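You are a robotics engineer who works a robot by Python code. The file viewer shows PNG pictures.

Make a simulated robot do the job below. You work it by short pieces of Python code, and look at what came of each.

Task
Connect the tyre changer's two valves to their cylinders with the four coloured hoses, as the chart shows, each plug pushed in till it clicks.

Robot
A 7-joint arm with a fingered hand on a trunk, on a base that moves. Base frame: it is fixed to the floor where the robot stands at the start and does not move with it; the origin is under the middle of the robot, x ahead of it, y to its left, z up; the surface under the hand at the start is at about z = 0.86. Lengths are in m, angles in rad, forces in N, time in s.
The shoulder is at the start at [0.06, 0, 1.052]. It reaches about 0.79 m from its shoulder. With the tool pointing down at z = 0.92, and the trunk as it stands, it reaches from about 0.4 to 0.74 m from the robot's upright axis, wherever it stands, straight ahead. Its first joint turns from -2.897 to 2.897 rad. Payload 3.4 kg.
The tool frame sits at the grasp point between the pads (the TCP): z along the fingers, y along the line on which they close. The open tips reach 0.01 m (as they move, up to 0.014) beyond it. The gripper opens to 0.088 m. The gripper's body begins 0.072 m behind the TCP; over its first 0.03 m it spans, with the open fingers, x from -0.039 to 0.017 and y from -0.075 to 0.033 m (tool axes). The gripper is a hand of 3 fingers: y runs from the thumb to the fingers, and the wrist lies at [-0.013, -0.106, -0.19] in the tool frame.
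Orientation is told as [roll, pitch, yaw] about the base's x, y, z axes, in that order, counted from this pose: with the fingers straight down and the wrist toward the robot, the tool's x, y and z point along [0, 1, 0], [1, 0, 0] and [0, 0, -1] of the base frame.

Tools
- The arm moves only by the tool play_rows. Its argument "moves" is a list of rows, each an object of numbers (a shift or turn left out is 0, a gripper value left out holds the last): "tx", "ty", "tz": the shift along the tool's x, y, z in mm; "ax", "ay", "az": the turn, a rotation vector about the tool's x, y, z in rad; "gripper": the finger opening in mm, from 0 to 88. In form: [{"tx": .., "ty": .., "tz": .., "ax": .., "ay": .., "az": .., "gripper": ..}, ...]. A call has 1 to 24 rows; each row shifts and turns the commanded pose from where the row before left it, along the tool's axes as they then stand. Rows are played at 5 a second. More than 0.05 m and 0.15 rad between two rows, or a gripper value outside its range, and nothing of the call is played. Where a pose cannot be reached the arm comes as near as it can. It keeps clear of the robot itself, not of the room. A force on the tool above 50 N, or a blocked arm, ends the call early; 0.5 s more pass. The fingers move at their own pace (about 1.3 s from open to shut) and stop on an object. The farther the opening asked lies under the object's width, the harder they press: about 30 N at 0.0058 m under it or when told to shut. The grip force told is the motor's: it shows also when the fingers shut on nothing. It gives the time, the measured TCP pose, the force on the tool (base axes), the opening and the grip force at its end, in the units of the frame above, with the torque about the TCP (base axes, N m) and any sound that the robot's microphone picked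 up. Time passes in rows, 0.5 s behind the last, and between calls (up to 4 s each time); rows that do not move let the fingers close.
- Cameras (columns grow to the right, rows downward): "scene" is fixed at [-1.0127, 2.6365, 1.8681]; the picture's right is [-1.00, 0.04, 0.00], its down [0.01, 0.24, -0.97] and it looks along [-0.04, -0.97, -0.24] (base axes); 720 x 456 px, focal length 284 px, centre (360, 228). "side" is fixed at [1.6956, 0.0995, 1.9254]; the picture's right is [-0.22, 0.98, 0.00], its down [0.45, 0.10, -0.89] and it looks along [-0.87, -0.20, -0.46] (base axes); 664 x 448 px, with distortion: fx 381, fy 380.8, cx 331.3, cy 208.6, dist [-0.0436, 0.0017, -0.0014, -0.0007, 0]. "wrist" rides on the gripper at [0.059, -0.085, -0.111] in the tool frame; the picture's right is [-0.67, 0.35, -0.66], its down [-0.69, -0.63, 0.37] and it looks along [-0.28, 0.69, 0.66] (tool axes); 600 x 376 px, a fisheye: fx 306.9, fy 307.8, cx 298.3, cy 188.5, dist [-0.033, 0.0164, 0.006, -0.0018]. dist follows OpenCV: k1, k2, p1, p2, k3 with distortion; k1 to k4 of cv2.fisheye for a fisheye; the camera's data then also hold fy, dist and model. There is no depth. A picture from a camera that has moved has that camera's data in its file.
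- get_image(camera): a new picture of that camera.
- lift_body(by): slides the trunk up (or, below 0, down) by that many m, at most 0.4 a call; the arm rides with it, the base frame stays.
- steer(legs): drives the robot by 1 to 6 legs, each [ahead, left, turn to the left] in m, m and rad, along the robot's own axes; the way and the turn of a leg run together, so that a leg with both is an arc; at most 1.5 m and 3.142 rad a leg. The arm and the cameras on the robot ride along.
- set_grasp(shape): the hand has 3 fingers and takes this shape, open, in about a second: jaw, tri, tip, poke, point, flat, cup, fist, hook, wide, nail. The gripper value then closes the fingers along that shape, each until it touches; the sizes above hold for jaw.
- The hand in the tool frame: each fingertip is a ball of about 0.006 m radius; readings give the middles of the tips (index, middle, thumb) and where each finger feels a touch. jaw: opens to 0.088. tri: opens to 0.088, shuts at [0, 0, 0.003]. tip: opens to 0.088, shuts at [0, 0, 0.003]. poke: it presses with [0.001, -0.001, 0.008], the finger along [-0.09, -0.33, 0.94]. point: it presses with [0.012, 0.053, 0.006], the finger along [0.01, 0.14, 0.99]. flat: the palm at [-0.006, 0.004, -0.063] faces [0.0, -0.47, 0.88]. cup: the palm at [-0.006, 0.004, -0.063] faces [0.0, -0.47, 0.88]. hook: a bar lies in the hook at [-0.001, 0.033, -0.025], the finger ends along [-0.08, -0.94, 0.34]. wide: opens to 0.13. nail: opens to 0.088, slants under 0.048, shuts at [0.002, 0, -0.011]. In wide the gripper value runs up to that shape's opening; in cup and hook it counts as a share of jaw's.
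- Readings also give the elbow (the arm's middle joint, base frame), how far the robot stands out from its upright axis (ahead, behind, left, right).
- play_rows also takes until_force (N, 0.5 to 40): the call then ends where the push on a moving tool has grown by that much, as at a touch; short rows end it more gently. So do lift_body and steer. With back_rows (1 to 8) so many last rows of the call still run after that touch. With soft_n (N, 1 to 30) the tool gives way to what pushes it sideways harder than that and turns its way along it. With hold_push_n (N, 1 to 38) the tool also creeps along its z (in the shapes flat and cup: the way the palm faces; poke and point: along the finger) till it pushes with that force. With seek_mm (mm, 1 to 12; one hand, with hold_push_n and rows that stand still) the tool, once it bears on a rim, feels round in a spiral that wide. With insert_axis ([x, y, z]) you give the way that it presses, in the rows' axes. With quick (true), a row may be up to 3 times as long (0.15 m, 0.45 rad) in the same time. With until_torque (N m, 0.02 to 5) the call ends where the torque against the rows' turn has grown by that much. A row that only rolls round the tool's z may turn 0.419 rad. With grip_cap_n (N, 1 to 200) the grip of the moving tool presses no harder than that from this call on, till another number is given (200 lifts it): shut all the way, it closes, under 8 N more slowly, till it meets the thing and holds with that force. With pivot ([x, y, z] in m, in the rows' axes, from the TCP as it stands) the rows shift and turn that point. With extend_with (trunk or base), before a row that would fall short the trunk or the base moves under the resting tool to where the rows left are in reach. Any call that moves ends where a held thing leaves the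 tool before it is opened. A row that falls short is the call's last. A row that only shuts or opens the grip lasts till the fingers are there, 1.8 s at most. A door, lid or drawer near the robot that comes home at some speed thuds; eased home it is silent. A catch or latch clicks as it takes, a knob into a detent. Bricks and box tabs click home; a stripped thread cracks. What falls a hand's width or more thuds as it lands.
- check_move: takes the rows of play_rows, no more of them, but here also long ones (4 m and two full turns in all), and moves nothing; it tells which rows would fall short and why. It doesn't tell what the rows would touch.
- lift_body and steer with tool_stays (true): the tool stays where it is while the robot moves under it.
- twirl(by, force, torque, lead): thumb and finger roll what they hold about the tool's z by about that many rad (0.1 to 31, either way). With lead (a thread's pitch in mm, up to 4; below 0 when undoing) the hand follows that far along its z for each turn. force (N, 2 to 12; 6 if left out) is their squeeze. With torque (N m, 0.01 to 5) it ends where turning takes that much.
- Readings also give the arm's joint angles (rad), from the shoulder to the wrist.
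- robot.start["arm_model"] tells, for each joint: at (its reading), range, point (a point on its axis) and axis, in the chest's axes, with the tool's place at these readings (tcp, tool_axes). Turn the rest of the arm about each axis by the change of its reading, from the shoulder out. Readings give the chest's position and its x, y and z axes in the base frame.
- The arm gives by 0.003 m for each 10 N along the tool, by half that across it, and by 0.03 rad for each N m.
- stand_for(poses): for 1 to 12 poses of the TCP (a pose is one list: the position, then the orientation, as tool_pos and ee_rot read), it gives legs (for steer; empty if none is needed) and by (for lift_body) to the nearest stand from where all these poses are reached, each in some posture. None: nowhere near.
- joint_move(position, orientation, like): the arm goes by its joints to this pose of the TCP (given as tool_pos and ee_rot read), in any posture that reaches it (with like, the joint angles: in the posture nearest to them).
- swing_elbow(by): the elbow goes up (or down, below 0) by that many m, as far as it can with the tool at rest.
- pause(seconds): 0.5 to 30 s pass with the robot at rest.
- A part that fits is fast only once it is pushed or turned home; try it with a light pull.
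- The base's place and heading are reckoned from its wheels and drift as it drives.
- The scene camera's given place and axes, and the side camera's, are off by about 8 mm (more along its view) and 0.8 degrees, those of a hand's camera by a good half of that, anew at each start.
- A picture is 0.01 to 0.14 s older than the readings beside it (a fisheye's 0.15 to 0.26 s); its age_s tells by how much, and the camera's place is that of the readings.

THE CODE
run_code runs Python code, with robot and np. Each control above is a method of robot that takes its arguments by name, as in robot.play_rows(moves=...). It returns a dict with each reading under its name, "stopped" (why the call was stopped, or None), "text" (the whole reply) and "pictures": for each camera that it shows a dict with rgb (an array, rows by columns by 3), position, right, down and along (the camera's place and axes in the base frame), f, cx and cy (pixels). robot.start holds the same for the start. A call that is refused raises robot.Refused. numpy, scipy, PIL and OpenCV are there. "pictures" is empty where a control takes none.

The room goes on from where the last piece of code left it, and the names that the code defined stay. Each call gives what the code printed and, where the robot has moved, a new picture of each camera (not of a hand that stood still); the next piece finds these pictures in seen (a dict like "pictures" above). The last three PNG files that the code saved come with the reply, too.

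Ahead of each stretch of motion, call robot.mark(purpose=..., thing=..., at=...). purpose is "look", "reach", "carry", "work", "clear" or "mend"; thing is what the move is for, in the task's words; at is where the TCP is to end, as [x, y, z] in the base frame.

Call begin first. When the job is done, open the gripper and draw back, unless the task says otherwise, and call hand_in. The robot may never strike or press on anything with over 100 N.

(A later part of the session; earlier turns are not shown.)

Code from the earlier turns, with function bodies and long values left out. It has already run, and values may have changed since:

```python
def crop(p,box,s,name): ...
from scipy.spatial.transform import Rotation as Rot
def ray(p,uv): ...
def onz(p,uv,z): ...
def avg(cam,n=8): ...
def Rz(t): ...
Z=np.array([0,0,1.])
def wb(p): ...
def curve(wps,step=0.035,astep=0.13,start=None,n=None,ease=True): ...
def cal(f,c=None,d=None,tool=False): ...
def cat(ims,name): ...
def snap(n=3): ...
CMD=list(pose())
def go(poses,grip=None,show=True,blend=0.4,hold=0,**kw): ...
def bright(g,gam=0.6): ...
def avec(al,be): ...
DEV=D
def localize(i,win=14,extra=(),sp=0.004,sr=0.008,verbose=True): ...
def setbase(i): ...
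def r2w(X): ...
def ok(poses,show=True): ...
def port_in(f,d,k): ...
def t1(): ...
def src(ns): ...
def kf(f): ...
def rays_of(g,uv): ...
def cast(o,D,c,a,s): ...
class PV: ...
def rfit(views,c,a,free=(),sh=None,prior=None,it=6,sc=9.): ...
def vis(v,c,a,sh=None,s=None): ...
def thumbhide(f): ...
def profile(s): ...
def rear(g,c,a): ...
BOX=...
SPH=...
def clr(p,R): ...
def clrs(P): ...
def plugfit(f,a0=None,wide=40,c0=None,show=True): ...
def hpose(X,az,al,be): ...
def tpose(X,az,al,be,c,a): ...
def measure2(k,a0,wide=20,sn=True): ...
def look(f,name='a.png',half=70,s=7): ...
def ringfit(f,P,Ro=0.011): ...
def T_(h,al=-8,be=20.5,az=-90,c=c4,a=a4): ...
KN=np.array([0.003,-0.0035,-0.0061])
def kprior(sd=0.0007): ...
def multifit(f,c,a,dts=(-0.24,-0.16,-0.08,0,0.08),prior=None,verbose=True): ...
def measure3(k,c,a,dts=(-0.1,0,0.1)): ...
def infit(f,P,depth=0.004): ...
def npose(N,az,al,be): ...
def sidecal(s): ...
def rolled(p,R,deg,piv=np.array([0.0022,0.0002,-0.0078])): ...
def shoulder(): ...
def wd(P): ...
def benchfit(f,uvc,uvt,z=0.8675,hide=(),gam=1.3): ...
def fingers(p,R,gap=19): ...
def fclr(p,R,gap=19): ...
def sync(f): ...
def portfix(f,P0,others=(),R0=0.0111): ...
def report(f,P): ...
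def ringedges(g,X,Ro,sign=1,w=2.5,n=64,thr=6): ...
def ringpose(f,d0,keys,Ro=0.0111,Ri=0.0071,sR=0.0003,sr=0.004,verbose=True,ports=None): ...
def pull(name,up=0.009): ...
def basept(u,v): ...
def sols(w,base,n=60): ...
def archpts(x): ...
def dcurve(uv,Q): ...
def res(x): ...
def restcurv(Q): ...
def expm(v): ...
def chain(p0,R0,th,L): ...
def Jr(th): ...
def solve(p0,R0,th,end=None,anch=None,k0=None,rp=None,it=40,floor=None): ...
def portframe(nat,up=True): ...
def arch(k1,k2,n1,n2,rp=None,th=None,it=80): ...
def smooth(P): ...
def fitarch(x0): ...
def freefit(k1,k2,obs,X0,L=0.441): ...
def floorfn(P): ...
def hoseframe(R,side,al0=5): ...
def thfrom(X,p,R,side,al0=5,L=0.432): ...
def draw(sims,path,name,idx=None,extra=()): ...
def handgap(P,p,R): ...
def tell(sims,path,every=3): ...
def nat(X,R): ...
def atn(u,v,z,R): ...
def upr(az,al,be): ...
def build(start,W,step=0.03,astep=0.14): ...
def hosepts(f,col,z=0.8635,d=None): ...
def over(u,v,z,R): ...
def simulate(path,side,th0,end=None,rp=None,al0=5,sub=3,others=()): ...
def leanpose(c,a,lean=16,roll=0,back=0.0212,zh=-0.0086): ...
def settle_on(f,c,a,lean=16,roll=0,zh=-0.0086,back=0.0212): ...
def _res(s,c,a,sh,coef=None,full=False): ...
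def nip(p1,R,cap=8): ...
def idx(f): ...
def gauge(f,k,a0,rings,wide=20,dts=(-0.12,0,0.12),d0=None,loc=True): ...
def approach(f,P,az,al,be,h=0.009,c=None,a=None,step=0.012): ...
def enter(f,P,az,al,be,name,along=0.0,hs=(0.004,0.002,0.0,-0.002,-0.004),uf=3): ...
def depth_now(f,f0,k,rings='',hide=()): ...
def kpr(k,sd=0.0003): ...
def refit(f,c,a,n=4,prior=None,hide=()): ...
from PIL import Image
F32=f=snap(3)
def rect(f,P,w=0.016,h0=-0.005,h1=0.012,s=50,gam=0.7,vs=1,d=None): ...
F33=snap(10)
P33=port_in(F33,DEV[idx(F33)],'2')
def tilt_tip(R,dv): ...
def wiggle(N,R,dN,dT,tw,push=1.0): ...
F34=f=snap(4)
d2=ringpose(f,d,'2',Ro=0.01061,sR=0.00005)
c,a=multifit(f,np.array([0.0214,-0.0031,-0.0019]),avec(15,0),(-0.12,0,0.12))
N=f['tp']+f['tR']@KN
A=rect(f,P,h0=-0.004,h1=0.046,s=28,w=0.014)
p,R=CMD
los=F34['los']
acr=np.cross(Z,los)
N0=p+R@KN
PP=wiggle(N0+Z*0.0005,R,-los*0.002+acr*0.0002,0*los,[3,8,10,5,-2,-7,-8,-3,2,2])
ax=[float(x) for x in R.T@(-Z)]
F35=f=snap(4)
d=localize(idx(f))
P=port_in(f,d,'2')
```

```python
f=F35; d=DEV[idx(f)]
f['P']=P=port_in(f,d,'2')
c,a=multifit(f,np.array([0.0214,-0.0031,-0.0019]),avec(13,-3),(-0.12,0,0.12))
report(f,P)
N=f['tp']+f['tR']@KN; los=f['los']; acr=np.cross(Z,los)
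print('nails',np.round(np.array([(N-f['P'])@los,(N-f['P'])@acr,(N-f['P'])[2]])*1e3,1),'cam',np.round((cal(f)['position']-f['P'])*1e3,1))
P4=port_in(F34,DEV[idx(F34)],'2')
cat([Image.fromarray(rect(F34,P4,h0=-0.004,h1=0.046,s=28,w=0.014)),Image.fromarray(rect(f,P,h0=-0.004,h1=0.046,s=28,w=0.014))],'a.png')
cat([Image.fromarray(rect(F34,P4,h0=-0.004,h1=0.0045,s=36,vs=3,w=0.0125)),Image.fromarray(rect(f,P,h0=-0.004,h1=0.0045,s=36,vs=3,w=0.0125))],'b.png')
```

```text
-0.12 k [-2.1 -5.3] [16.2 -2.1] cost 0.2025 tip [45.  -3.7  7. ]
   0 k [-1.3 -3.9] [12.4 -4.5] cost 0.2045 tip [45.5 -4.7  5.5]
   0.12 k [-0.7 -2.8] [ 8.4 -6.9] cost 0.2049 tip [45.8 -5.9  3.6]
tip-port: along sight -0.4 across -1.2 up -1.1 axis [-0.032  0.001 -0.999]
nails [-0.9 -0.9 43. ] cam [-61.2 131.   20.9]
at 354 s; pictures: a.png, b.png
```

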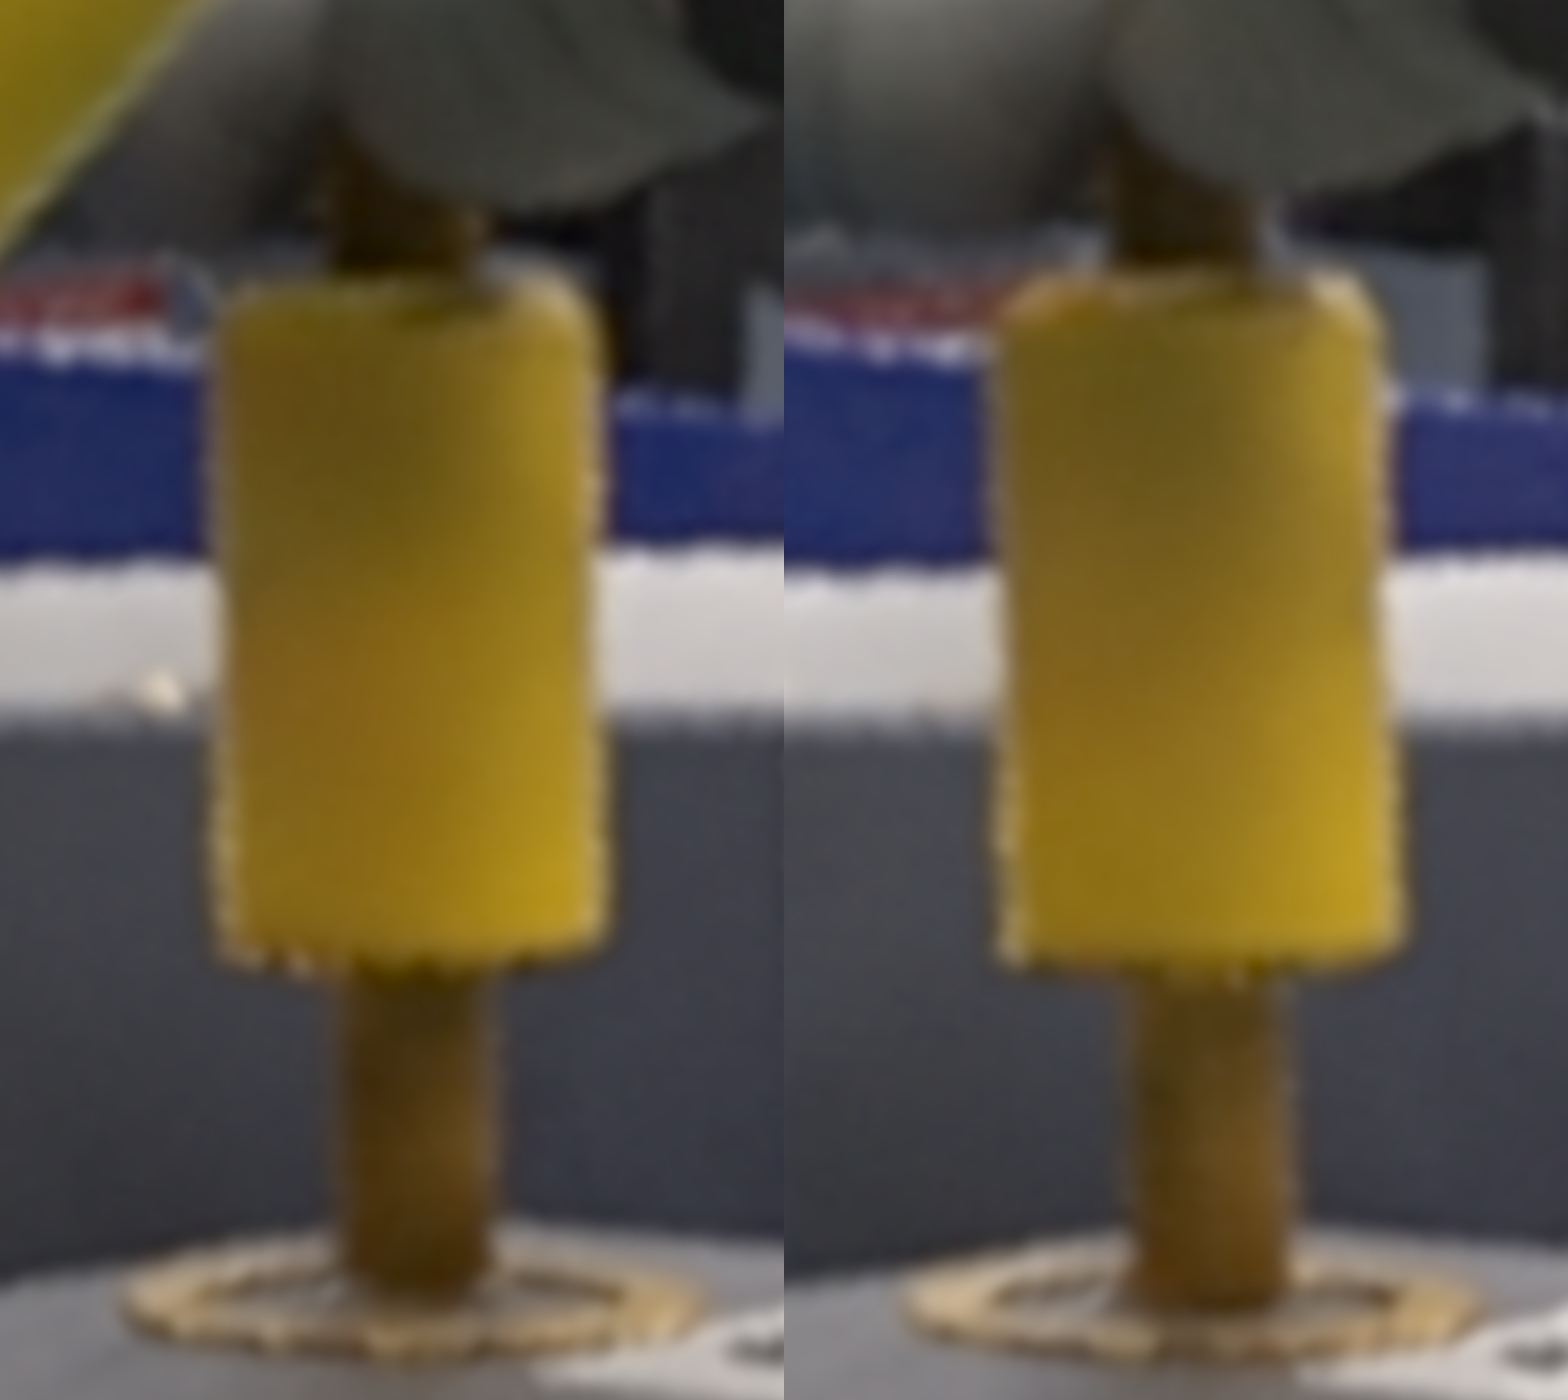

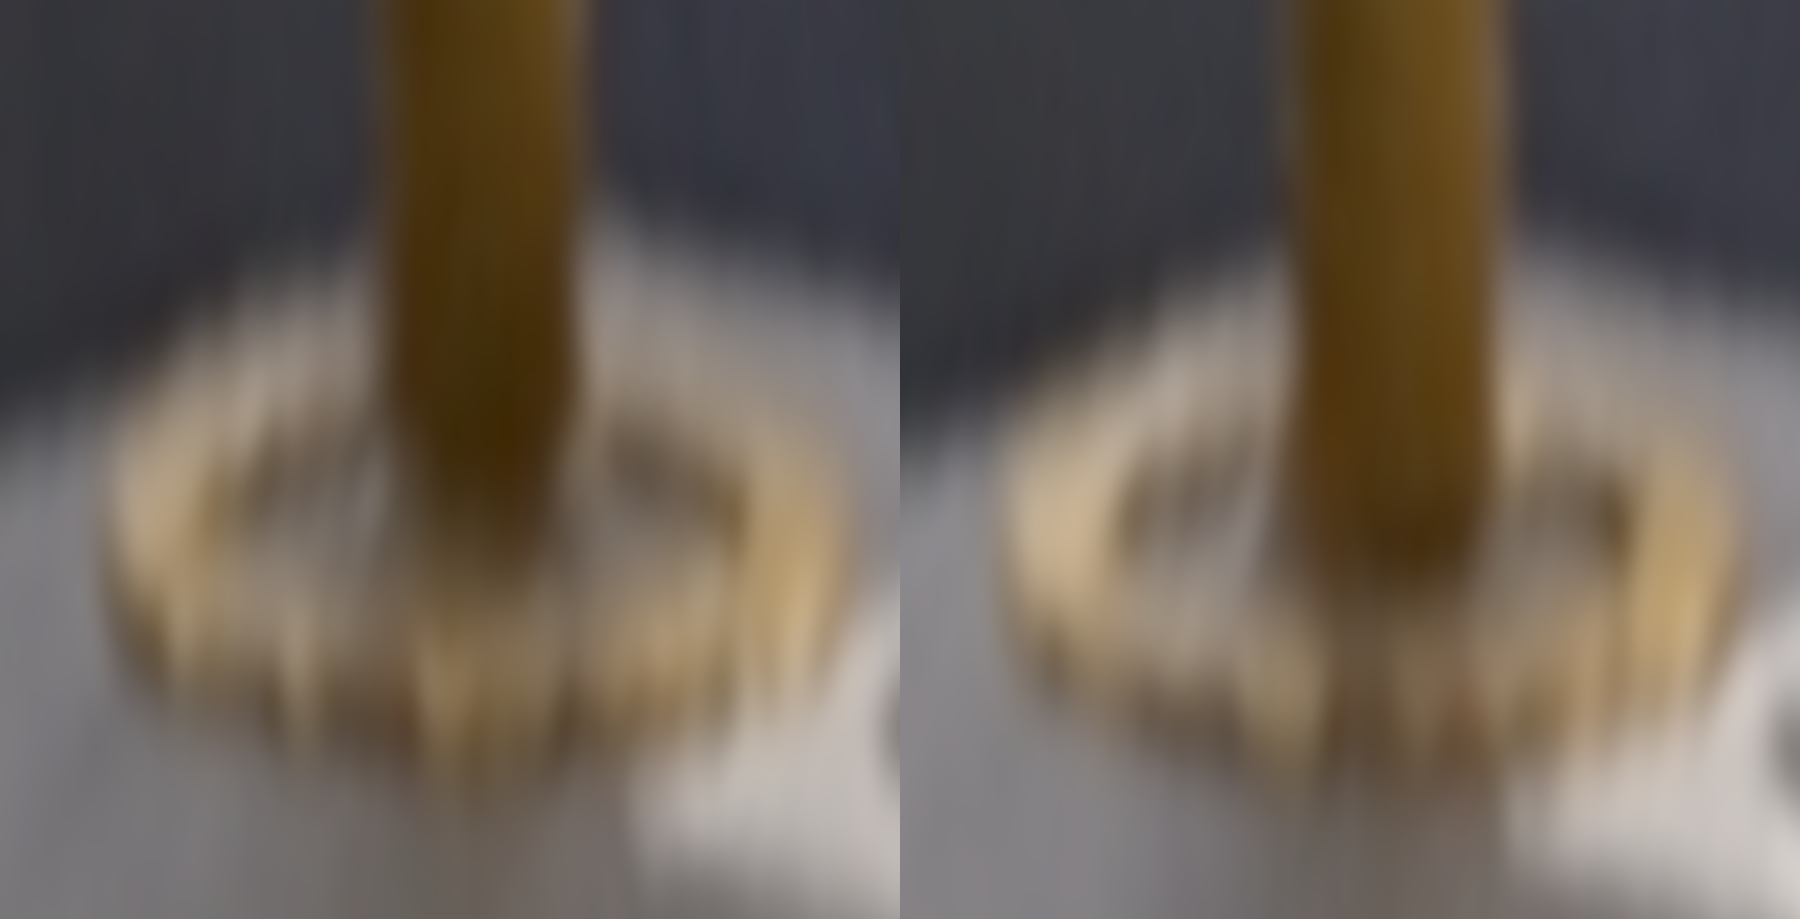

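```python
p,R=CMD
PP=[(p+acr*x*1e-3+los*y*1e-3-Z*z*1e-3,R) for x,y,z in ((0.7,0.2,-0.2),(1.1,0.4,0.3),(1.1,0.5,1.5),(1.1,0.5,3),(1.0,0.6,4.5),(1.0,0.7,5.5))]
r=go(PP,until_force=3.5)
F36=f=snap(3); d=localize(idx(f)); f['P']=P=port_in(f,d,'2')
cat([Image.fromarray(rect(F35,F35['P'],h0=-0.004,h1=0.046,s=22,w=0.014)),Image.fromarray(rect(f,P,h0=-0.004,h1=0.046,s=22,w=0.014))],'a.png')
```

```text
time_s: 355.8
contact_force: [0.4, 0.2, 2.4]
moment: [0.01, 0.0, -0.02]
finger_gap: 0.0001
grasp_force: 8.0
fingertips: [[0.0039, 0.0034, -0.0094], [-0.0067, -0.0013, -0.049], [0.0034, -0.01, -0.0111]]
joint angles: [1.726, -1.131, 1.972, 1.96, -0.846, 0.482, 0.881]
elbow: [0.1759, 0.1647, 1.1536]
at [ 0.499  -0.1637  0.9452] off mm [ 0.3 -2.   1.3] rot [ 0.002 -0.001 -0.002]
localized 401 inl 392 med px 0.2 dev [-1.8  2.3  0.5 -1.4  2.5  3.4] sd [0.2 0.3 0.2 0.7 0.8 1.2] extra []
at 356 s; pictures: scene, wrist, side, a.png
```

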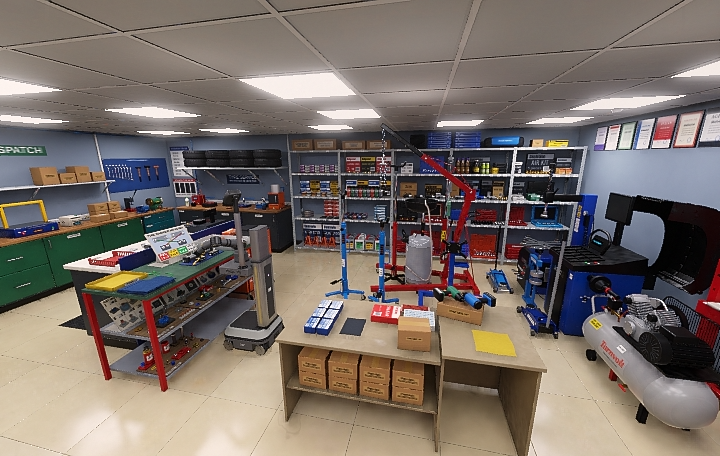

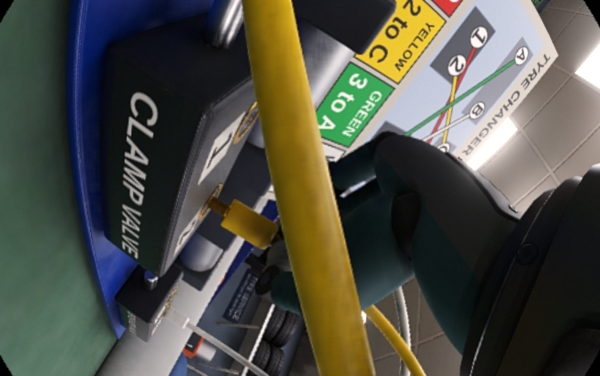

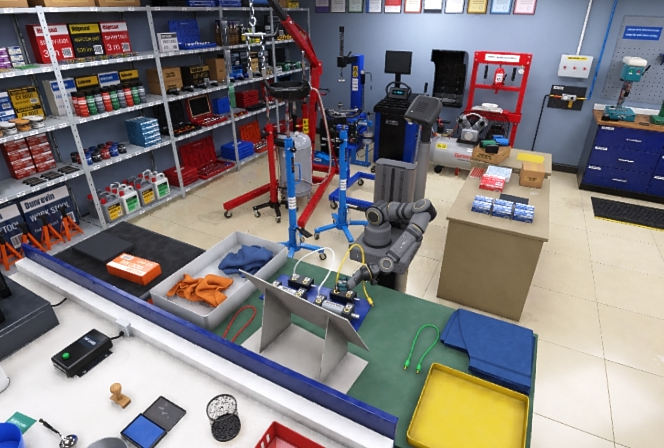

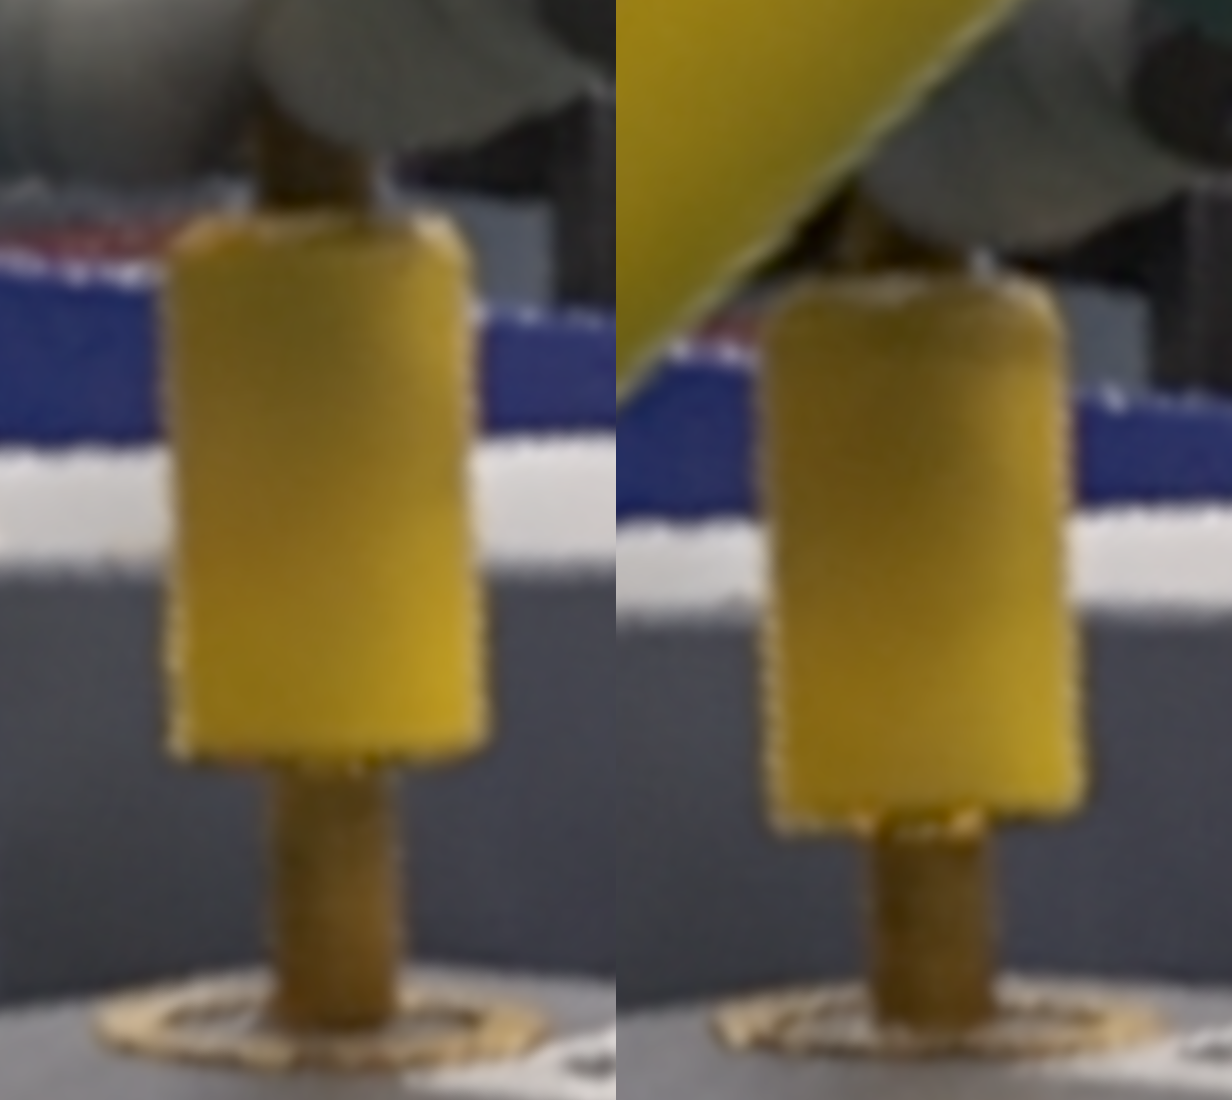

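```python
p,R=CMD
PP=[(p+acr*x*1e-3+los*y*1e-3-Z*z*1e-3,R) for x,y,z in ((-0.8,-1.2,1.5),(-1.2,-1.8,4),(-1.2,-1.8,6.5),(-1.2,-1.8,9),(-1.2,-1.8,11.5),(-1.2,-1.8,13.5))]
r=go(PP,until_force=15,hold=1)
F37=f=snap(2); d=localize(idx(f)); f['P']=P=port_in(f,d,'2')
cat([Image.fromarray(rect(F36,F36['P'],h0=-0.004,h1=0.046,s=18,w=0.014)),Image.fromarray(rect(f,P,h0=-0.004,h1=0.046,s=18,w=0.014))],'a.png')
```

```text
time_s: 357.6
contact_force: [-0.3, -0.8, 10.4]
moment: [0.08, -0.01, 0.01]
finger_gap: 0.0001
grasp_force: 7.9
fingertips: [[0.0042, 0.0045, -0.0098], [-0.0067, -0.0013, -0.049], [0.0015, -0.01, -0.0115]]
touch: [[0.0073, 0.0023, -0.0044], -, [0.0066, -0.0056, -0.0051]]
joint angles: [1.726, -1.162, 1.986, 1.958, -0.834, 0.476, 0.906]
elbow: [0.178, 0.1697, 1.1436]
heard: snap
at [ 0.4963 -0.1626  0.9344] off mm [-0.6 -2.   4. ] rot [-0.001 -0.003 -0.001]
localized 332 inl 323 med px 0.2 dev [-1.1  1.9  0.6  0.7  1.2  2.3] sd [0.2 0.4 0.2 0.7 0.8 1.3] extra []
at 358 s; pictures: scene, wrist, side, a.png
```

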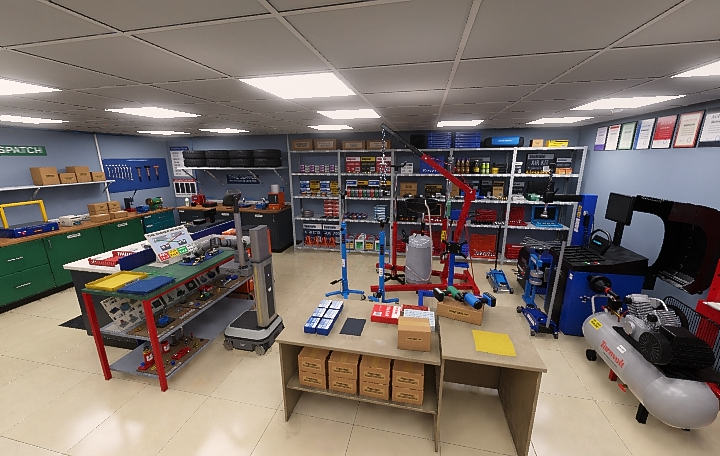

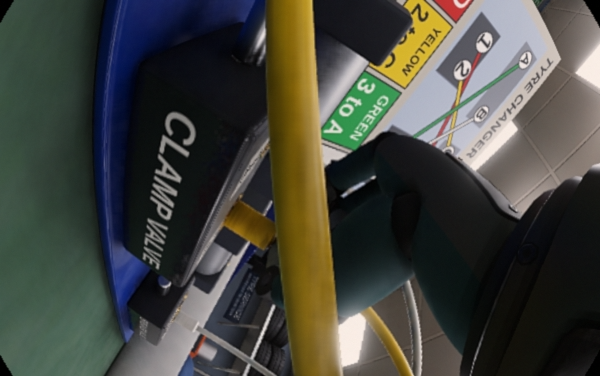

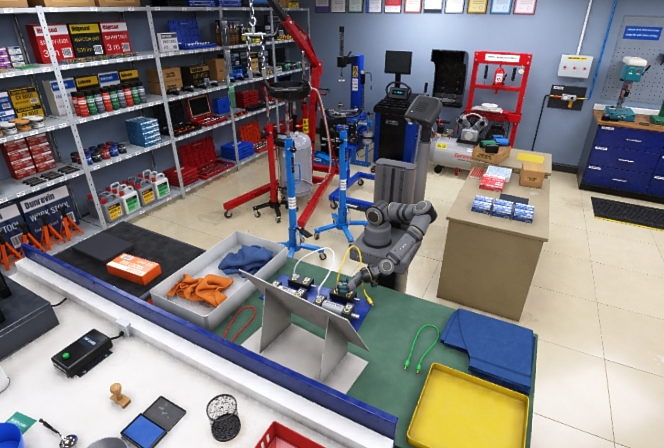

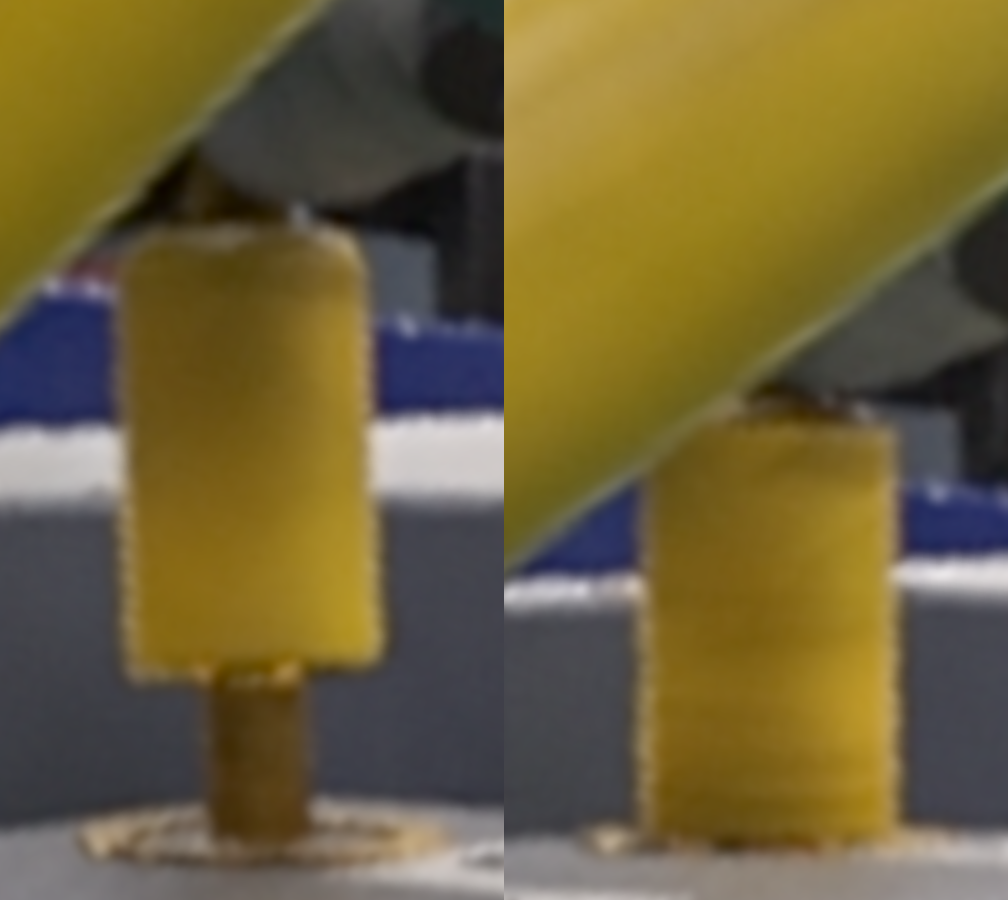

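```python
F38=f=pull('yellow plug in port 2',up=0.010)
d=localize(idx(f)); f['P']=P=port_in(f,d,'2')
cat([Image.fromarray(rect(F37,F37['P'],h0=-0.004,h1=0.046,s=14,w=0.014)),Image.fromarray(rect(f,P,h0=-0.004,h1=0.046,s=14,w=0.014))],'a.png')
s=avg('side'); crop(s,(290,220,420,330),10,'b.png')
```

```text
time_s: 359.8
contact_force: [-0.6, 0.5, -6.7]
mean force: [0.16, -0.82, -5.95]
moment: [-0.06, -0.03, 0.01]
finger_gap: 0.0001
grasp_force: 8.0
fingertips: [[0.0052, 0.0046, -0.0086], [-0.0067, -0.0013, -0.049], [0.0027, -0.01, -0.0111]]
joint angles: [1.721, -1.147, 1.976, 1.963, -0.838, 0.476, 0.89]
elbow: [0.1774, 0.1675, 1.1485]
at [ 0.4974 -0.1631  0.9397] off mm [ 0.6 -2.4 -0.8] rot [-0.001  0.001 -0.001]
localized 325 inl 311 med px 0.19 dev [-1.4  2.5  0.6  0.7  0.5  3.4] sd [0.3 0.4 0.2 0.8 0.9 1.3] extra []
at 360 s; pictures: scene, wrist, side, a.png, b.png
```

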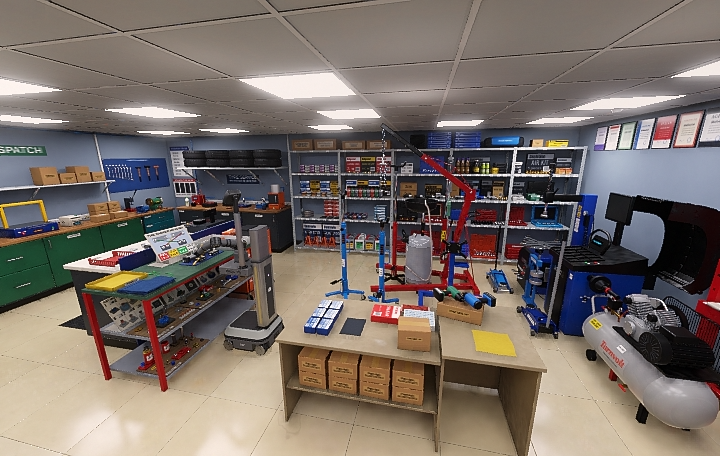

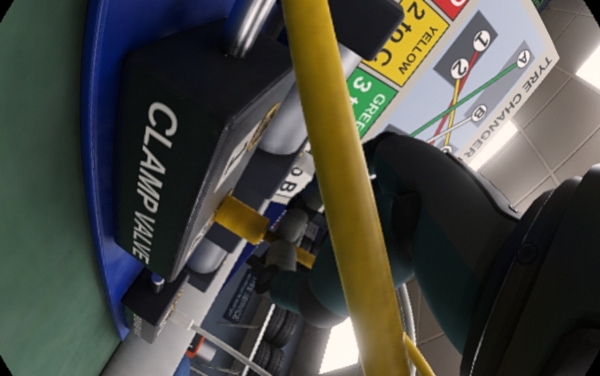

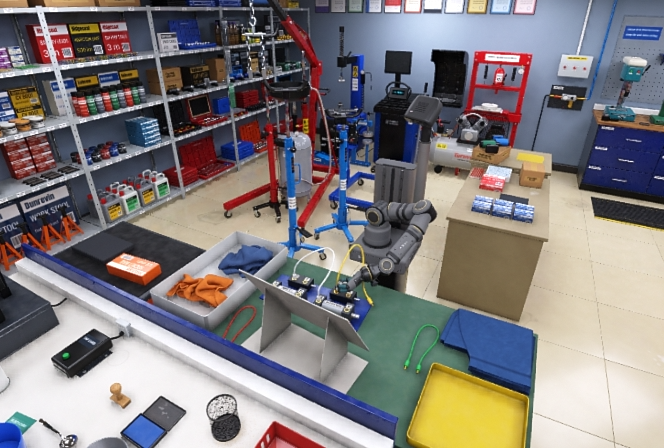

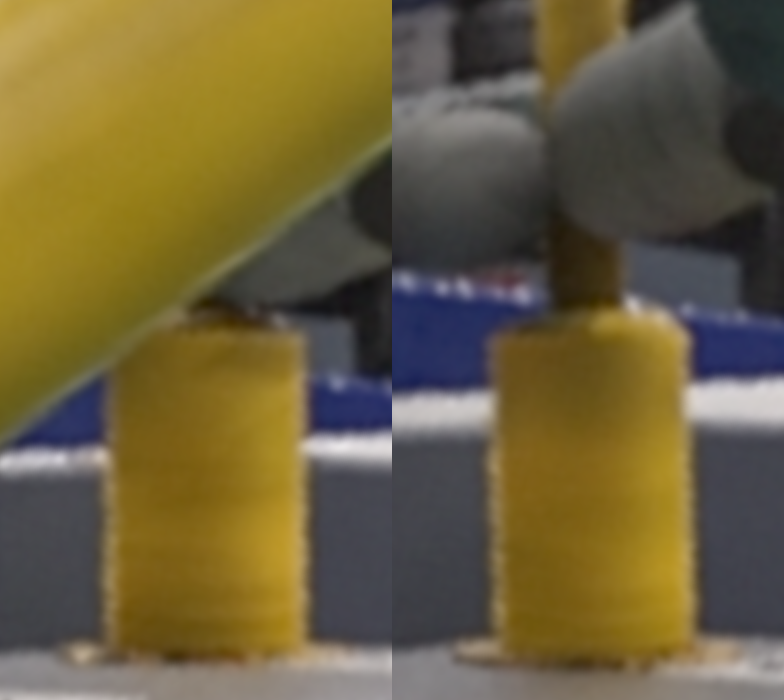

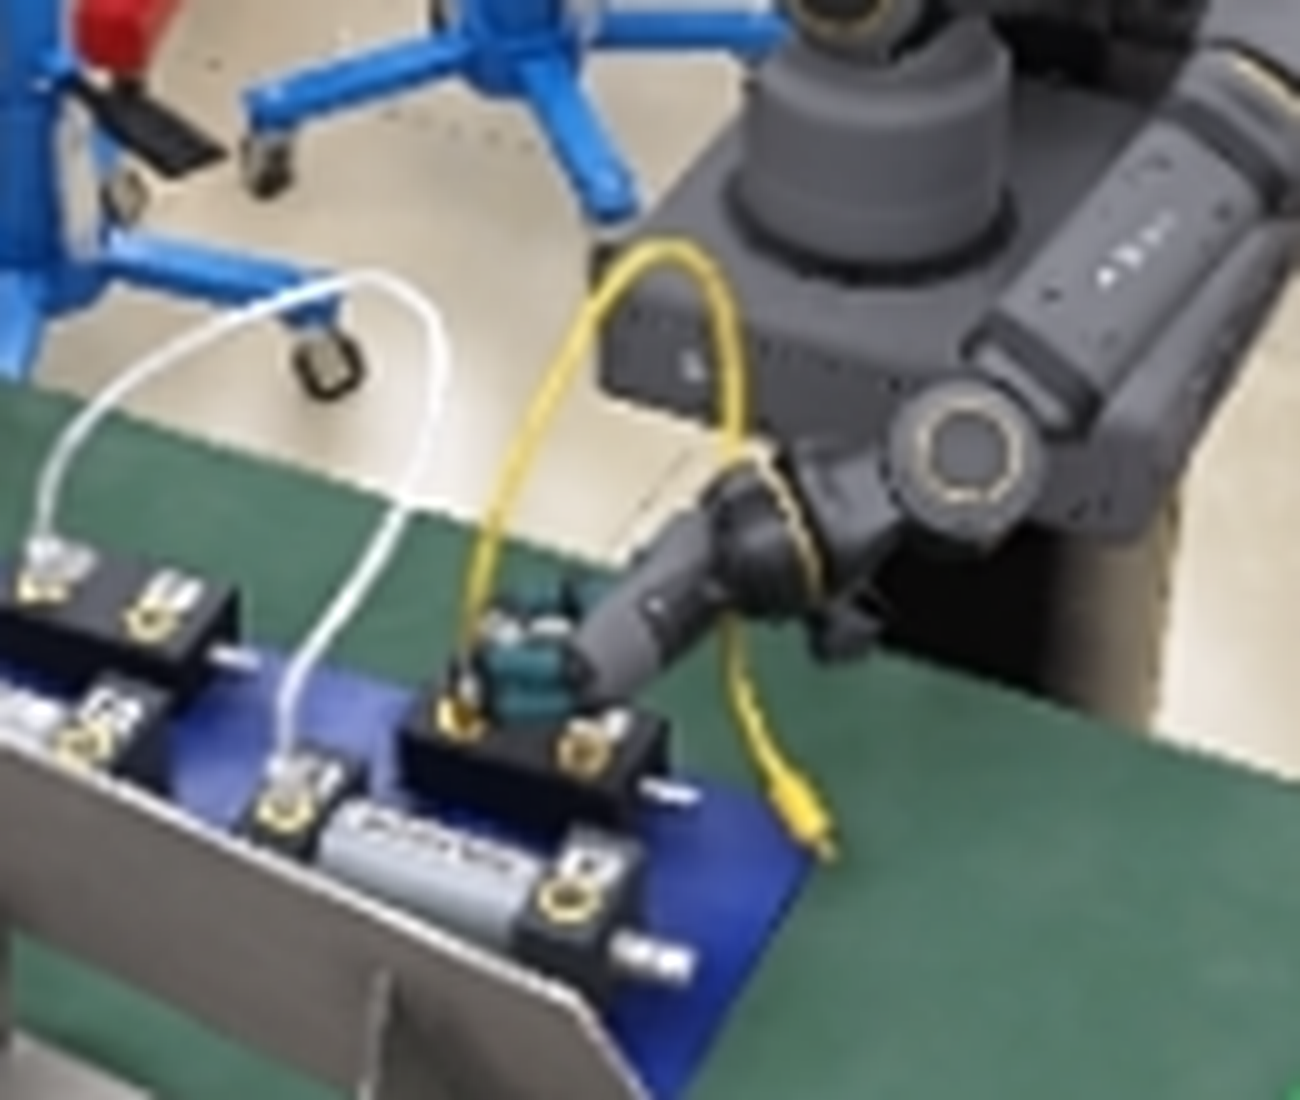

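```python
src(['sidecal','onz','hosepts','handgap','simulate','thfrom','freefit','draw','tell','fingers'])
print(BOX); print(SPH)
S=sidecal(s)
for uv in ((785,780),(815,830),(832,857)):
    q=np.array([290+uv[0]/10-.5,220+uv[1]/10-.5]); print([np.round(wb(onz(S,q,z)),3) for z in (0.865,0.875,0.885)])
g=cal(F38)
for uv in ((305,5),(325,90),(345,190),(365,290),(385,370)):
    print(np.round(wb(r2w(g['position']+ray(g,np.array(uv,float))*0.037)),3))
print('cam',np.round(wb(r2w(g['position'])),3))
```

```text
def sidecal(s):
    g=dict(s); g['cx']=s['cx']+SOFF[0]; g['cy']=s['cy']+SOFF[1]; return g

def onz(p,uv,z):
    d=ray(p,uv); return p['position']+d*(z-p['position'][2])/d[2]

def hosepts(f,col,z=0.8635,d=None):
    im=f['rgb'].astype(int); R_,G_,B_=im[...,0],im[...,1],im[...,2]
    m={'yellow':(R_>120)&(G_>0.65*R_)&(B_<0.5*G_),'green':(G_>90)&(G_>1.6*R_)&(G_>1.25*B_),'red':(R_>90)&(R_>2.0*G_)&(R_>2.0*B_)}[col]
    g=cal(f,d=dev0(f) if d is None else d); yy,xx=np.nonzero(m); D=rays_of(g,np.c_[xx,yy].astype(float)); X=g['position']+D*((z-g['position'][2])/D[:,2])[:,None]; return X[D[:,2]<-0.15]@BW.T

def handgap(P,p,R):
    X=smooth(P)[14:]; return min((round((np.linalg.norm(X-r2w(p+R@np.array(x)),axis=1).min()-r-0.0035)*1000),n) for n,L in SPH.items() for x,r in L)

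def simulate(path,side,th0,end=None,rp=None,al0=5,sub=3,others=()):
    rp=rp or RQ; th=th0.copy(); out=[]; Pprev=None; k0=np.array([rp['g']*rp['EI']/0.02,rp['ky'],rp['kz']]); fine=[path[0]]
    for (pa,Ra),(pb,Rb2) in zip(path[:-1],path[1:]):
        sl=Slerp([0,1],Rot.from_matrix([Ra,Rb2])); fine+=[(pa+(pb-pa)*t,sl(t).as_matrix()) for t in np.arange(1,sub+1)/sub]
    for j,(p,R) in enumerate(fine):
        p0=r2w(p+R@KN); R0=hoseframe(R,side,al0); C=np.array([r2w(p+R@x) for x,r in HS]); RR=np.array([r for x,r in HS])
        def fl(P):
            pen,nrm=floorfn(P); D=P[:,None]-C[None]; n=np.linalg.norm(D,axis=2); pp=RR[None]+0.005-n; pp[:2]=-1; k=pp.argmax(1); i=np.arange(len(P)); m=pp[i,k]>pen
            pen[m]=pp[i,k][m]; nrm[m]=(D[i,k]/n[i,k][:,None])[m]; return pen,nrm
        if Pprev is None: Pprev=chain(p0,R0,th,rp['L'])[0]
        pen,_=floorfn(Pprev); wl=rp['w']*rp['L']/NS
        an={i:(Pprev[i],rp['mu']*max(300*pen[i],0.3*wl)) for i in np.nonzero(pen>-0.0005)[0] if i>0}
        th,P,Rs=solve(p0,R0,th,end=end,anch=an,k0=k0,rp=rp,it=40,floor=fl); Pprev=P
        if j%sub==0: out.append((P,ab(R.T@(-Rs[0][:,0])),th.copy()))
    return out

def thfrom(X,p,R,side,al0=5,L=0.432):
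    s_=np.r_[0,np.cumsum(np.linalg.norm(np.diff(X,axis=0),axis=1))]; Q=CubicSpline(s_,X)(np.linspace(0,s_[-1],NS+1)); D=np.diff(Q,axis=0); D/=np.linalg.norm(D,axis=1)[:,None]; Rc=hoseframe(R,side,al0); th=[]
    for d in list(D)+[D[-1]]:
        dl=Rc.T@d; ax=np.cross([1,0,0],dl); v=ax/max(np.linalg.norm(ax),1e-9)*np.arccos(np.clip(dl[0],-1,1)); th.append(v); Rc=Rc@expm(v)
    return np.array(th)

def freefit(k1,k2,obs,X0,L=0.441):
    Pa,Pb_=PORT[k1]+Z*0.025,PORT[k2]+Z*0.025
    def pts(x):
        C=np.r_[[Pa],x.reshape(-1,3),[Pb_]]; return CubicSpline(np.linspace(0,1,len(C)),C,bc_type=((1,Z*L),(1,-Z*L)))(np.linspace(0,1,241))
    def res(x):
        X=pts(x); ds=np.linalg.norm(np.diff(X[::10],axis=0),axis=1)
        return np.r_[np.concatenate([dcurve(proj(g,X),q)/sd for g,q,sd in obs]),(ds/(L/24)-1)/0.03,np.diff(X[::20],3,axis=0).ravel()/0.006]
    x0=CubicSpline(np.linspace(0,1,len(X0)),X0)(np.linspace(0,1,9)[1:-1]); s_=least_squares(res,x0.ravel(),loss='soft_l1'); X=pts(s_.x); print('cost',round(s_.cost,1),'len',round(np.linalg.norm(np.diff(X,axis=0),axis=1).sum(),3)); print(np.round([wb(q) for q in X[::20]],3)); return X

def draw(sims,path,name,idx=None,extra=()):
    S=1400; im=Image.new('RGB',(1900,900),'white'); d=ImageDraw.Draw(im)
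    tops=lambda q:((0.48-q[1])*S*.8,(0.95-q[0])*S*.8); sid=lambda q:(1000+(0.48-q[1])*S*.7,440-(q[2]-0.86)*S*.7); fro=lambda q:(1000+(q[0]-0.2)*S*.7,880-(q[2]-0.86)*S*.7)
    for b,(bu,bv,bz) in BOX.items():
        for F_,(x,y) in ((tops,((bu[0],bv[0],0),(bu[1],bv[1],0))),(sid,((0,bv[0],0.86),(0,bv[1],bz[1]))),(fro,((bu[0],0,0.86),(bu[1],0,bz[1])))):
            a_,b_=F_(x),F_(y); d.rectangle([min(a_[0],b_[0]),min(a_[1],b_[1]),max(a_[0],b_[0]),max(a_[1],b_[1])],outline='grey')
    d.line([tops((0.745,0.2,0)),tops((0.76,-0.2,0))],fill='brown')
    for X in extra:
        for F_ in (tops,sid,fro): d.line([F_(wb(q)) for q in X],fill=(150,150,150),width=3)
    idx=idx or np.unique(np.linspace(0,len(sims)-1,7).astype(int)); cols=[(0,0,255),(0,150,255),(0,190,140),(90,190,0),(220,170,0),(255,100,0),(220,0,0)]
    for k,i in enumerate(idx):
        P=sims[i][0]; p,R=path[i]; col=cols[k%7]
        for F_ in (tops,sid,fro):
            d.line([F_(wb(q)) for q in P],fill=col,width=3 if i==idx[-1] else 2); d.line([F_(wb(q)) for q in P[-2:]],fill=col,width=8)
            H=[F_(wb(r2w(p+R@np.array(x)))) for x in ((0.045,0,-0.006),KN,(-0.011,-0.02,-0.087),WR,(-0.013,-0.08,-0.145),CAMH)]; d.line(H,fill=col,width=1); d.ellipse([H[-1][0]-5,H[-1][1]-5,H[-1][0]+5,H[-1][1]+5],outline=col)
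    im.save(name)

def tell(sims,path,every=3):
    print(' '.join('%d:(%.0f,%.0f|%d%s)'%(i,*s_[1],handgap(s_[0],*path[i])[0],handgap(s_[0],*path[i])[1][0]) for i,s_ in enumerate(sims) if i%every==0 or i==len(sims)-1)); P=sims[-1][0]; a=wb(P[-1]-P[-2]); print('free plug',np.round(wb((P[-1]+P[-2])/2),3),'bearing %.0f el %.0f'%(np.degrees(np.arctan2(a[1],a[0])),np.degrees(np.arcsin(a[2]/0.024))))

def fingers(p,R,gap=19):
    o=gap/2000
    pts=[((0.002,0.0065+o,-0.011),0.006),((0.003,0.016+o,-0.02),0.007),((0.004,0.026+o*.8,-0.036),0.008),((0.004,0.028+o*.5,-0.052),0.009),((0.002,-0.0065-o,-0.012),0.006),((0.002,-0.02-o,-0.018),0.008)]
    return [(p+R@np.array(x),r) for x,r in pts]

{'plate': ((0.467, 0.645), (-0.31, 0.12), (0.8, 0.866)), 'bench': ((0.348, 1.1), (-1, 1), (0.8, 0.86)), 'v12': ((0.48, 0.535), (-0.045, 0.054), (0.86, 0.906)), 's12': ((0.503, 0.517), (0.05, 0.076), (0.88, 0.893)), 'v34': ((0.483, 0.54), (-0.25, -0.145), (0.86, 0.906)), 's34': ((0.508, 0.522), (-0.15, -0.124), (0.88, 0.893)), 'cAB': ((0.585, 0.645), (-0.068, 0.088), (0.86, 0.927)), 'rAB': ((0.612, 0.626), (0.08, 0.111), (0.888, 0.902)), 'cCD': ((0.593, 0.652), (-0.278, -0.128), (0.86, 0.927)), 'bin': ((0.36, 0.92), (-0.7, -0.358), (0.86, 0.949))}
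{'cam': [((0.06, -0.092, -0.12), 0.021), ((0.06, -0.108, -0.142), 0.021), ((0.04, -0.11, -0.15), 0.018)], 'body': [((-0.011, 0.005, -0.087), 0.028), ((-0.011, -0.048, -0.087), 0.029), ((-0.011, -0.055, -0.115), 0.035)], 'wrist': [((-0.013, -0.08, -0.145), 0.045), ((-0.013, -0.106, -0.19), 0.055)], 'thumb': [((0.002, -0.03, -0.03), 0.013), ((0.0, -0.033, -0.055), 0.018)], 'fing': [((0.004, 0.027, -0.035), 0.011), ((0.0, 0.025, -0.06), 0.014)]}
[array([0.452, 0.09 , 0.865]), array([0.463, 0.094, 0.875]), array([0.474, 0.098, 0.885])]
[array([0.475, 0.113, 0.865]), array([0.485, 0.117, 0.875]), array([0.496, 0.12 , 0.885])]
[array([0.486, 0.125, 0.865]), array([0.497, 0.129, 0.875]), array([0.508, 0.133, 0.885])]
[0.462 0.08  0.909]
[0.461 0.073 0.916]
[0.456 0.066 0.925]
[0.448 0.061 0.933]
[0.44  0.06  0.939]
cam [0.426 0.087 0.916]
at 360 s; pictures: none, as the robot has not moved
```

```python
sync(F38); p,R=CMD
setbase(idx(F38))
W=[(p-Z*0.002-R[:,2]*0.026,R),atn(0.512,0.07,0.975,upr(-93,20,0)),atn(0.505,0.15,0.995,upr(-100,28,0))]
P1=[(p-Z*0.004,R),(p-Z*0.004,R)]
PP=curve(W,start=P1[-1],step=0.03)
print(ok(P1+PP),wd(PP),[clr(*w) for w in PP[::2]])
robot.mark(purpose='clear',thing='yellow plug in port 2',at=[float(x) for x in PP[-1][0]])
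r=go(P1+PP,grip=[None,24]+[24]*(len(PP)-1)+[20],until_force=None) if False else go(P1+PP,grip=[0,24]+[24]*len(PP))
F39=f=snap(2); s=avg('side'); crop(s,(290,220,420,330),9,'b.png')
Image.fromarray(bright(f,0.7)['rgb']).resize((1200,752),Image.LANCZOS).save('a.png')
```

```text
True [381, 395, 416, 440, 461, 480, 500, 510] [(28, 'thumb', 'v12'), (49, 'fing', 'cAB'), (68, 'fing', 'cAB'), (103, 'fing', 'cAB')]
time_s: 363.1
contact_force: [-1.0, -0.4, -0.2]
moment: [-0.06, 0.0, 0.02]
finger_gap: 0.0245
grasp_force: 0.1
fingertips: [[0.0024, 0.0188, -0.0104], [-0.0068, -0.0029, -0.0406], [0.0021, -0.0187, -0.0122]]
joint angles: [1.857, -1.051, 2.18, 1.213, -0.396, 1.293, 0.522]
elbow: [0.2027, 0.1415, 1.167]
at [0.5278 0.0073 0.9967] off mm [-1.1  0.9  1.9] rot [0.007 0.003 0.002]
at 363 s; pictures: scene, wrist, side, b.png, a.png
```

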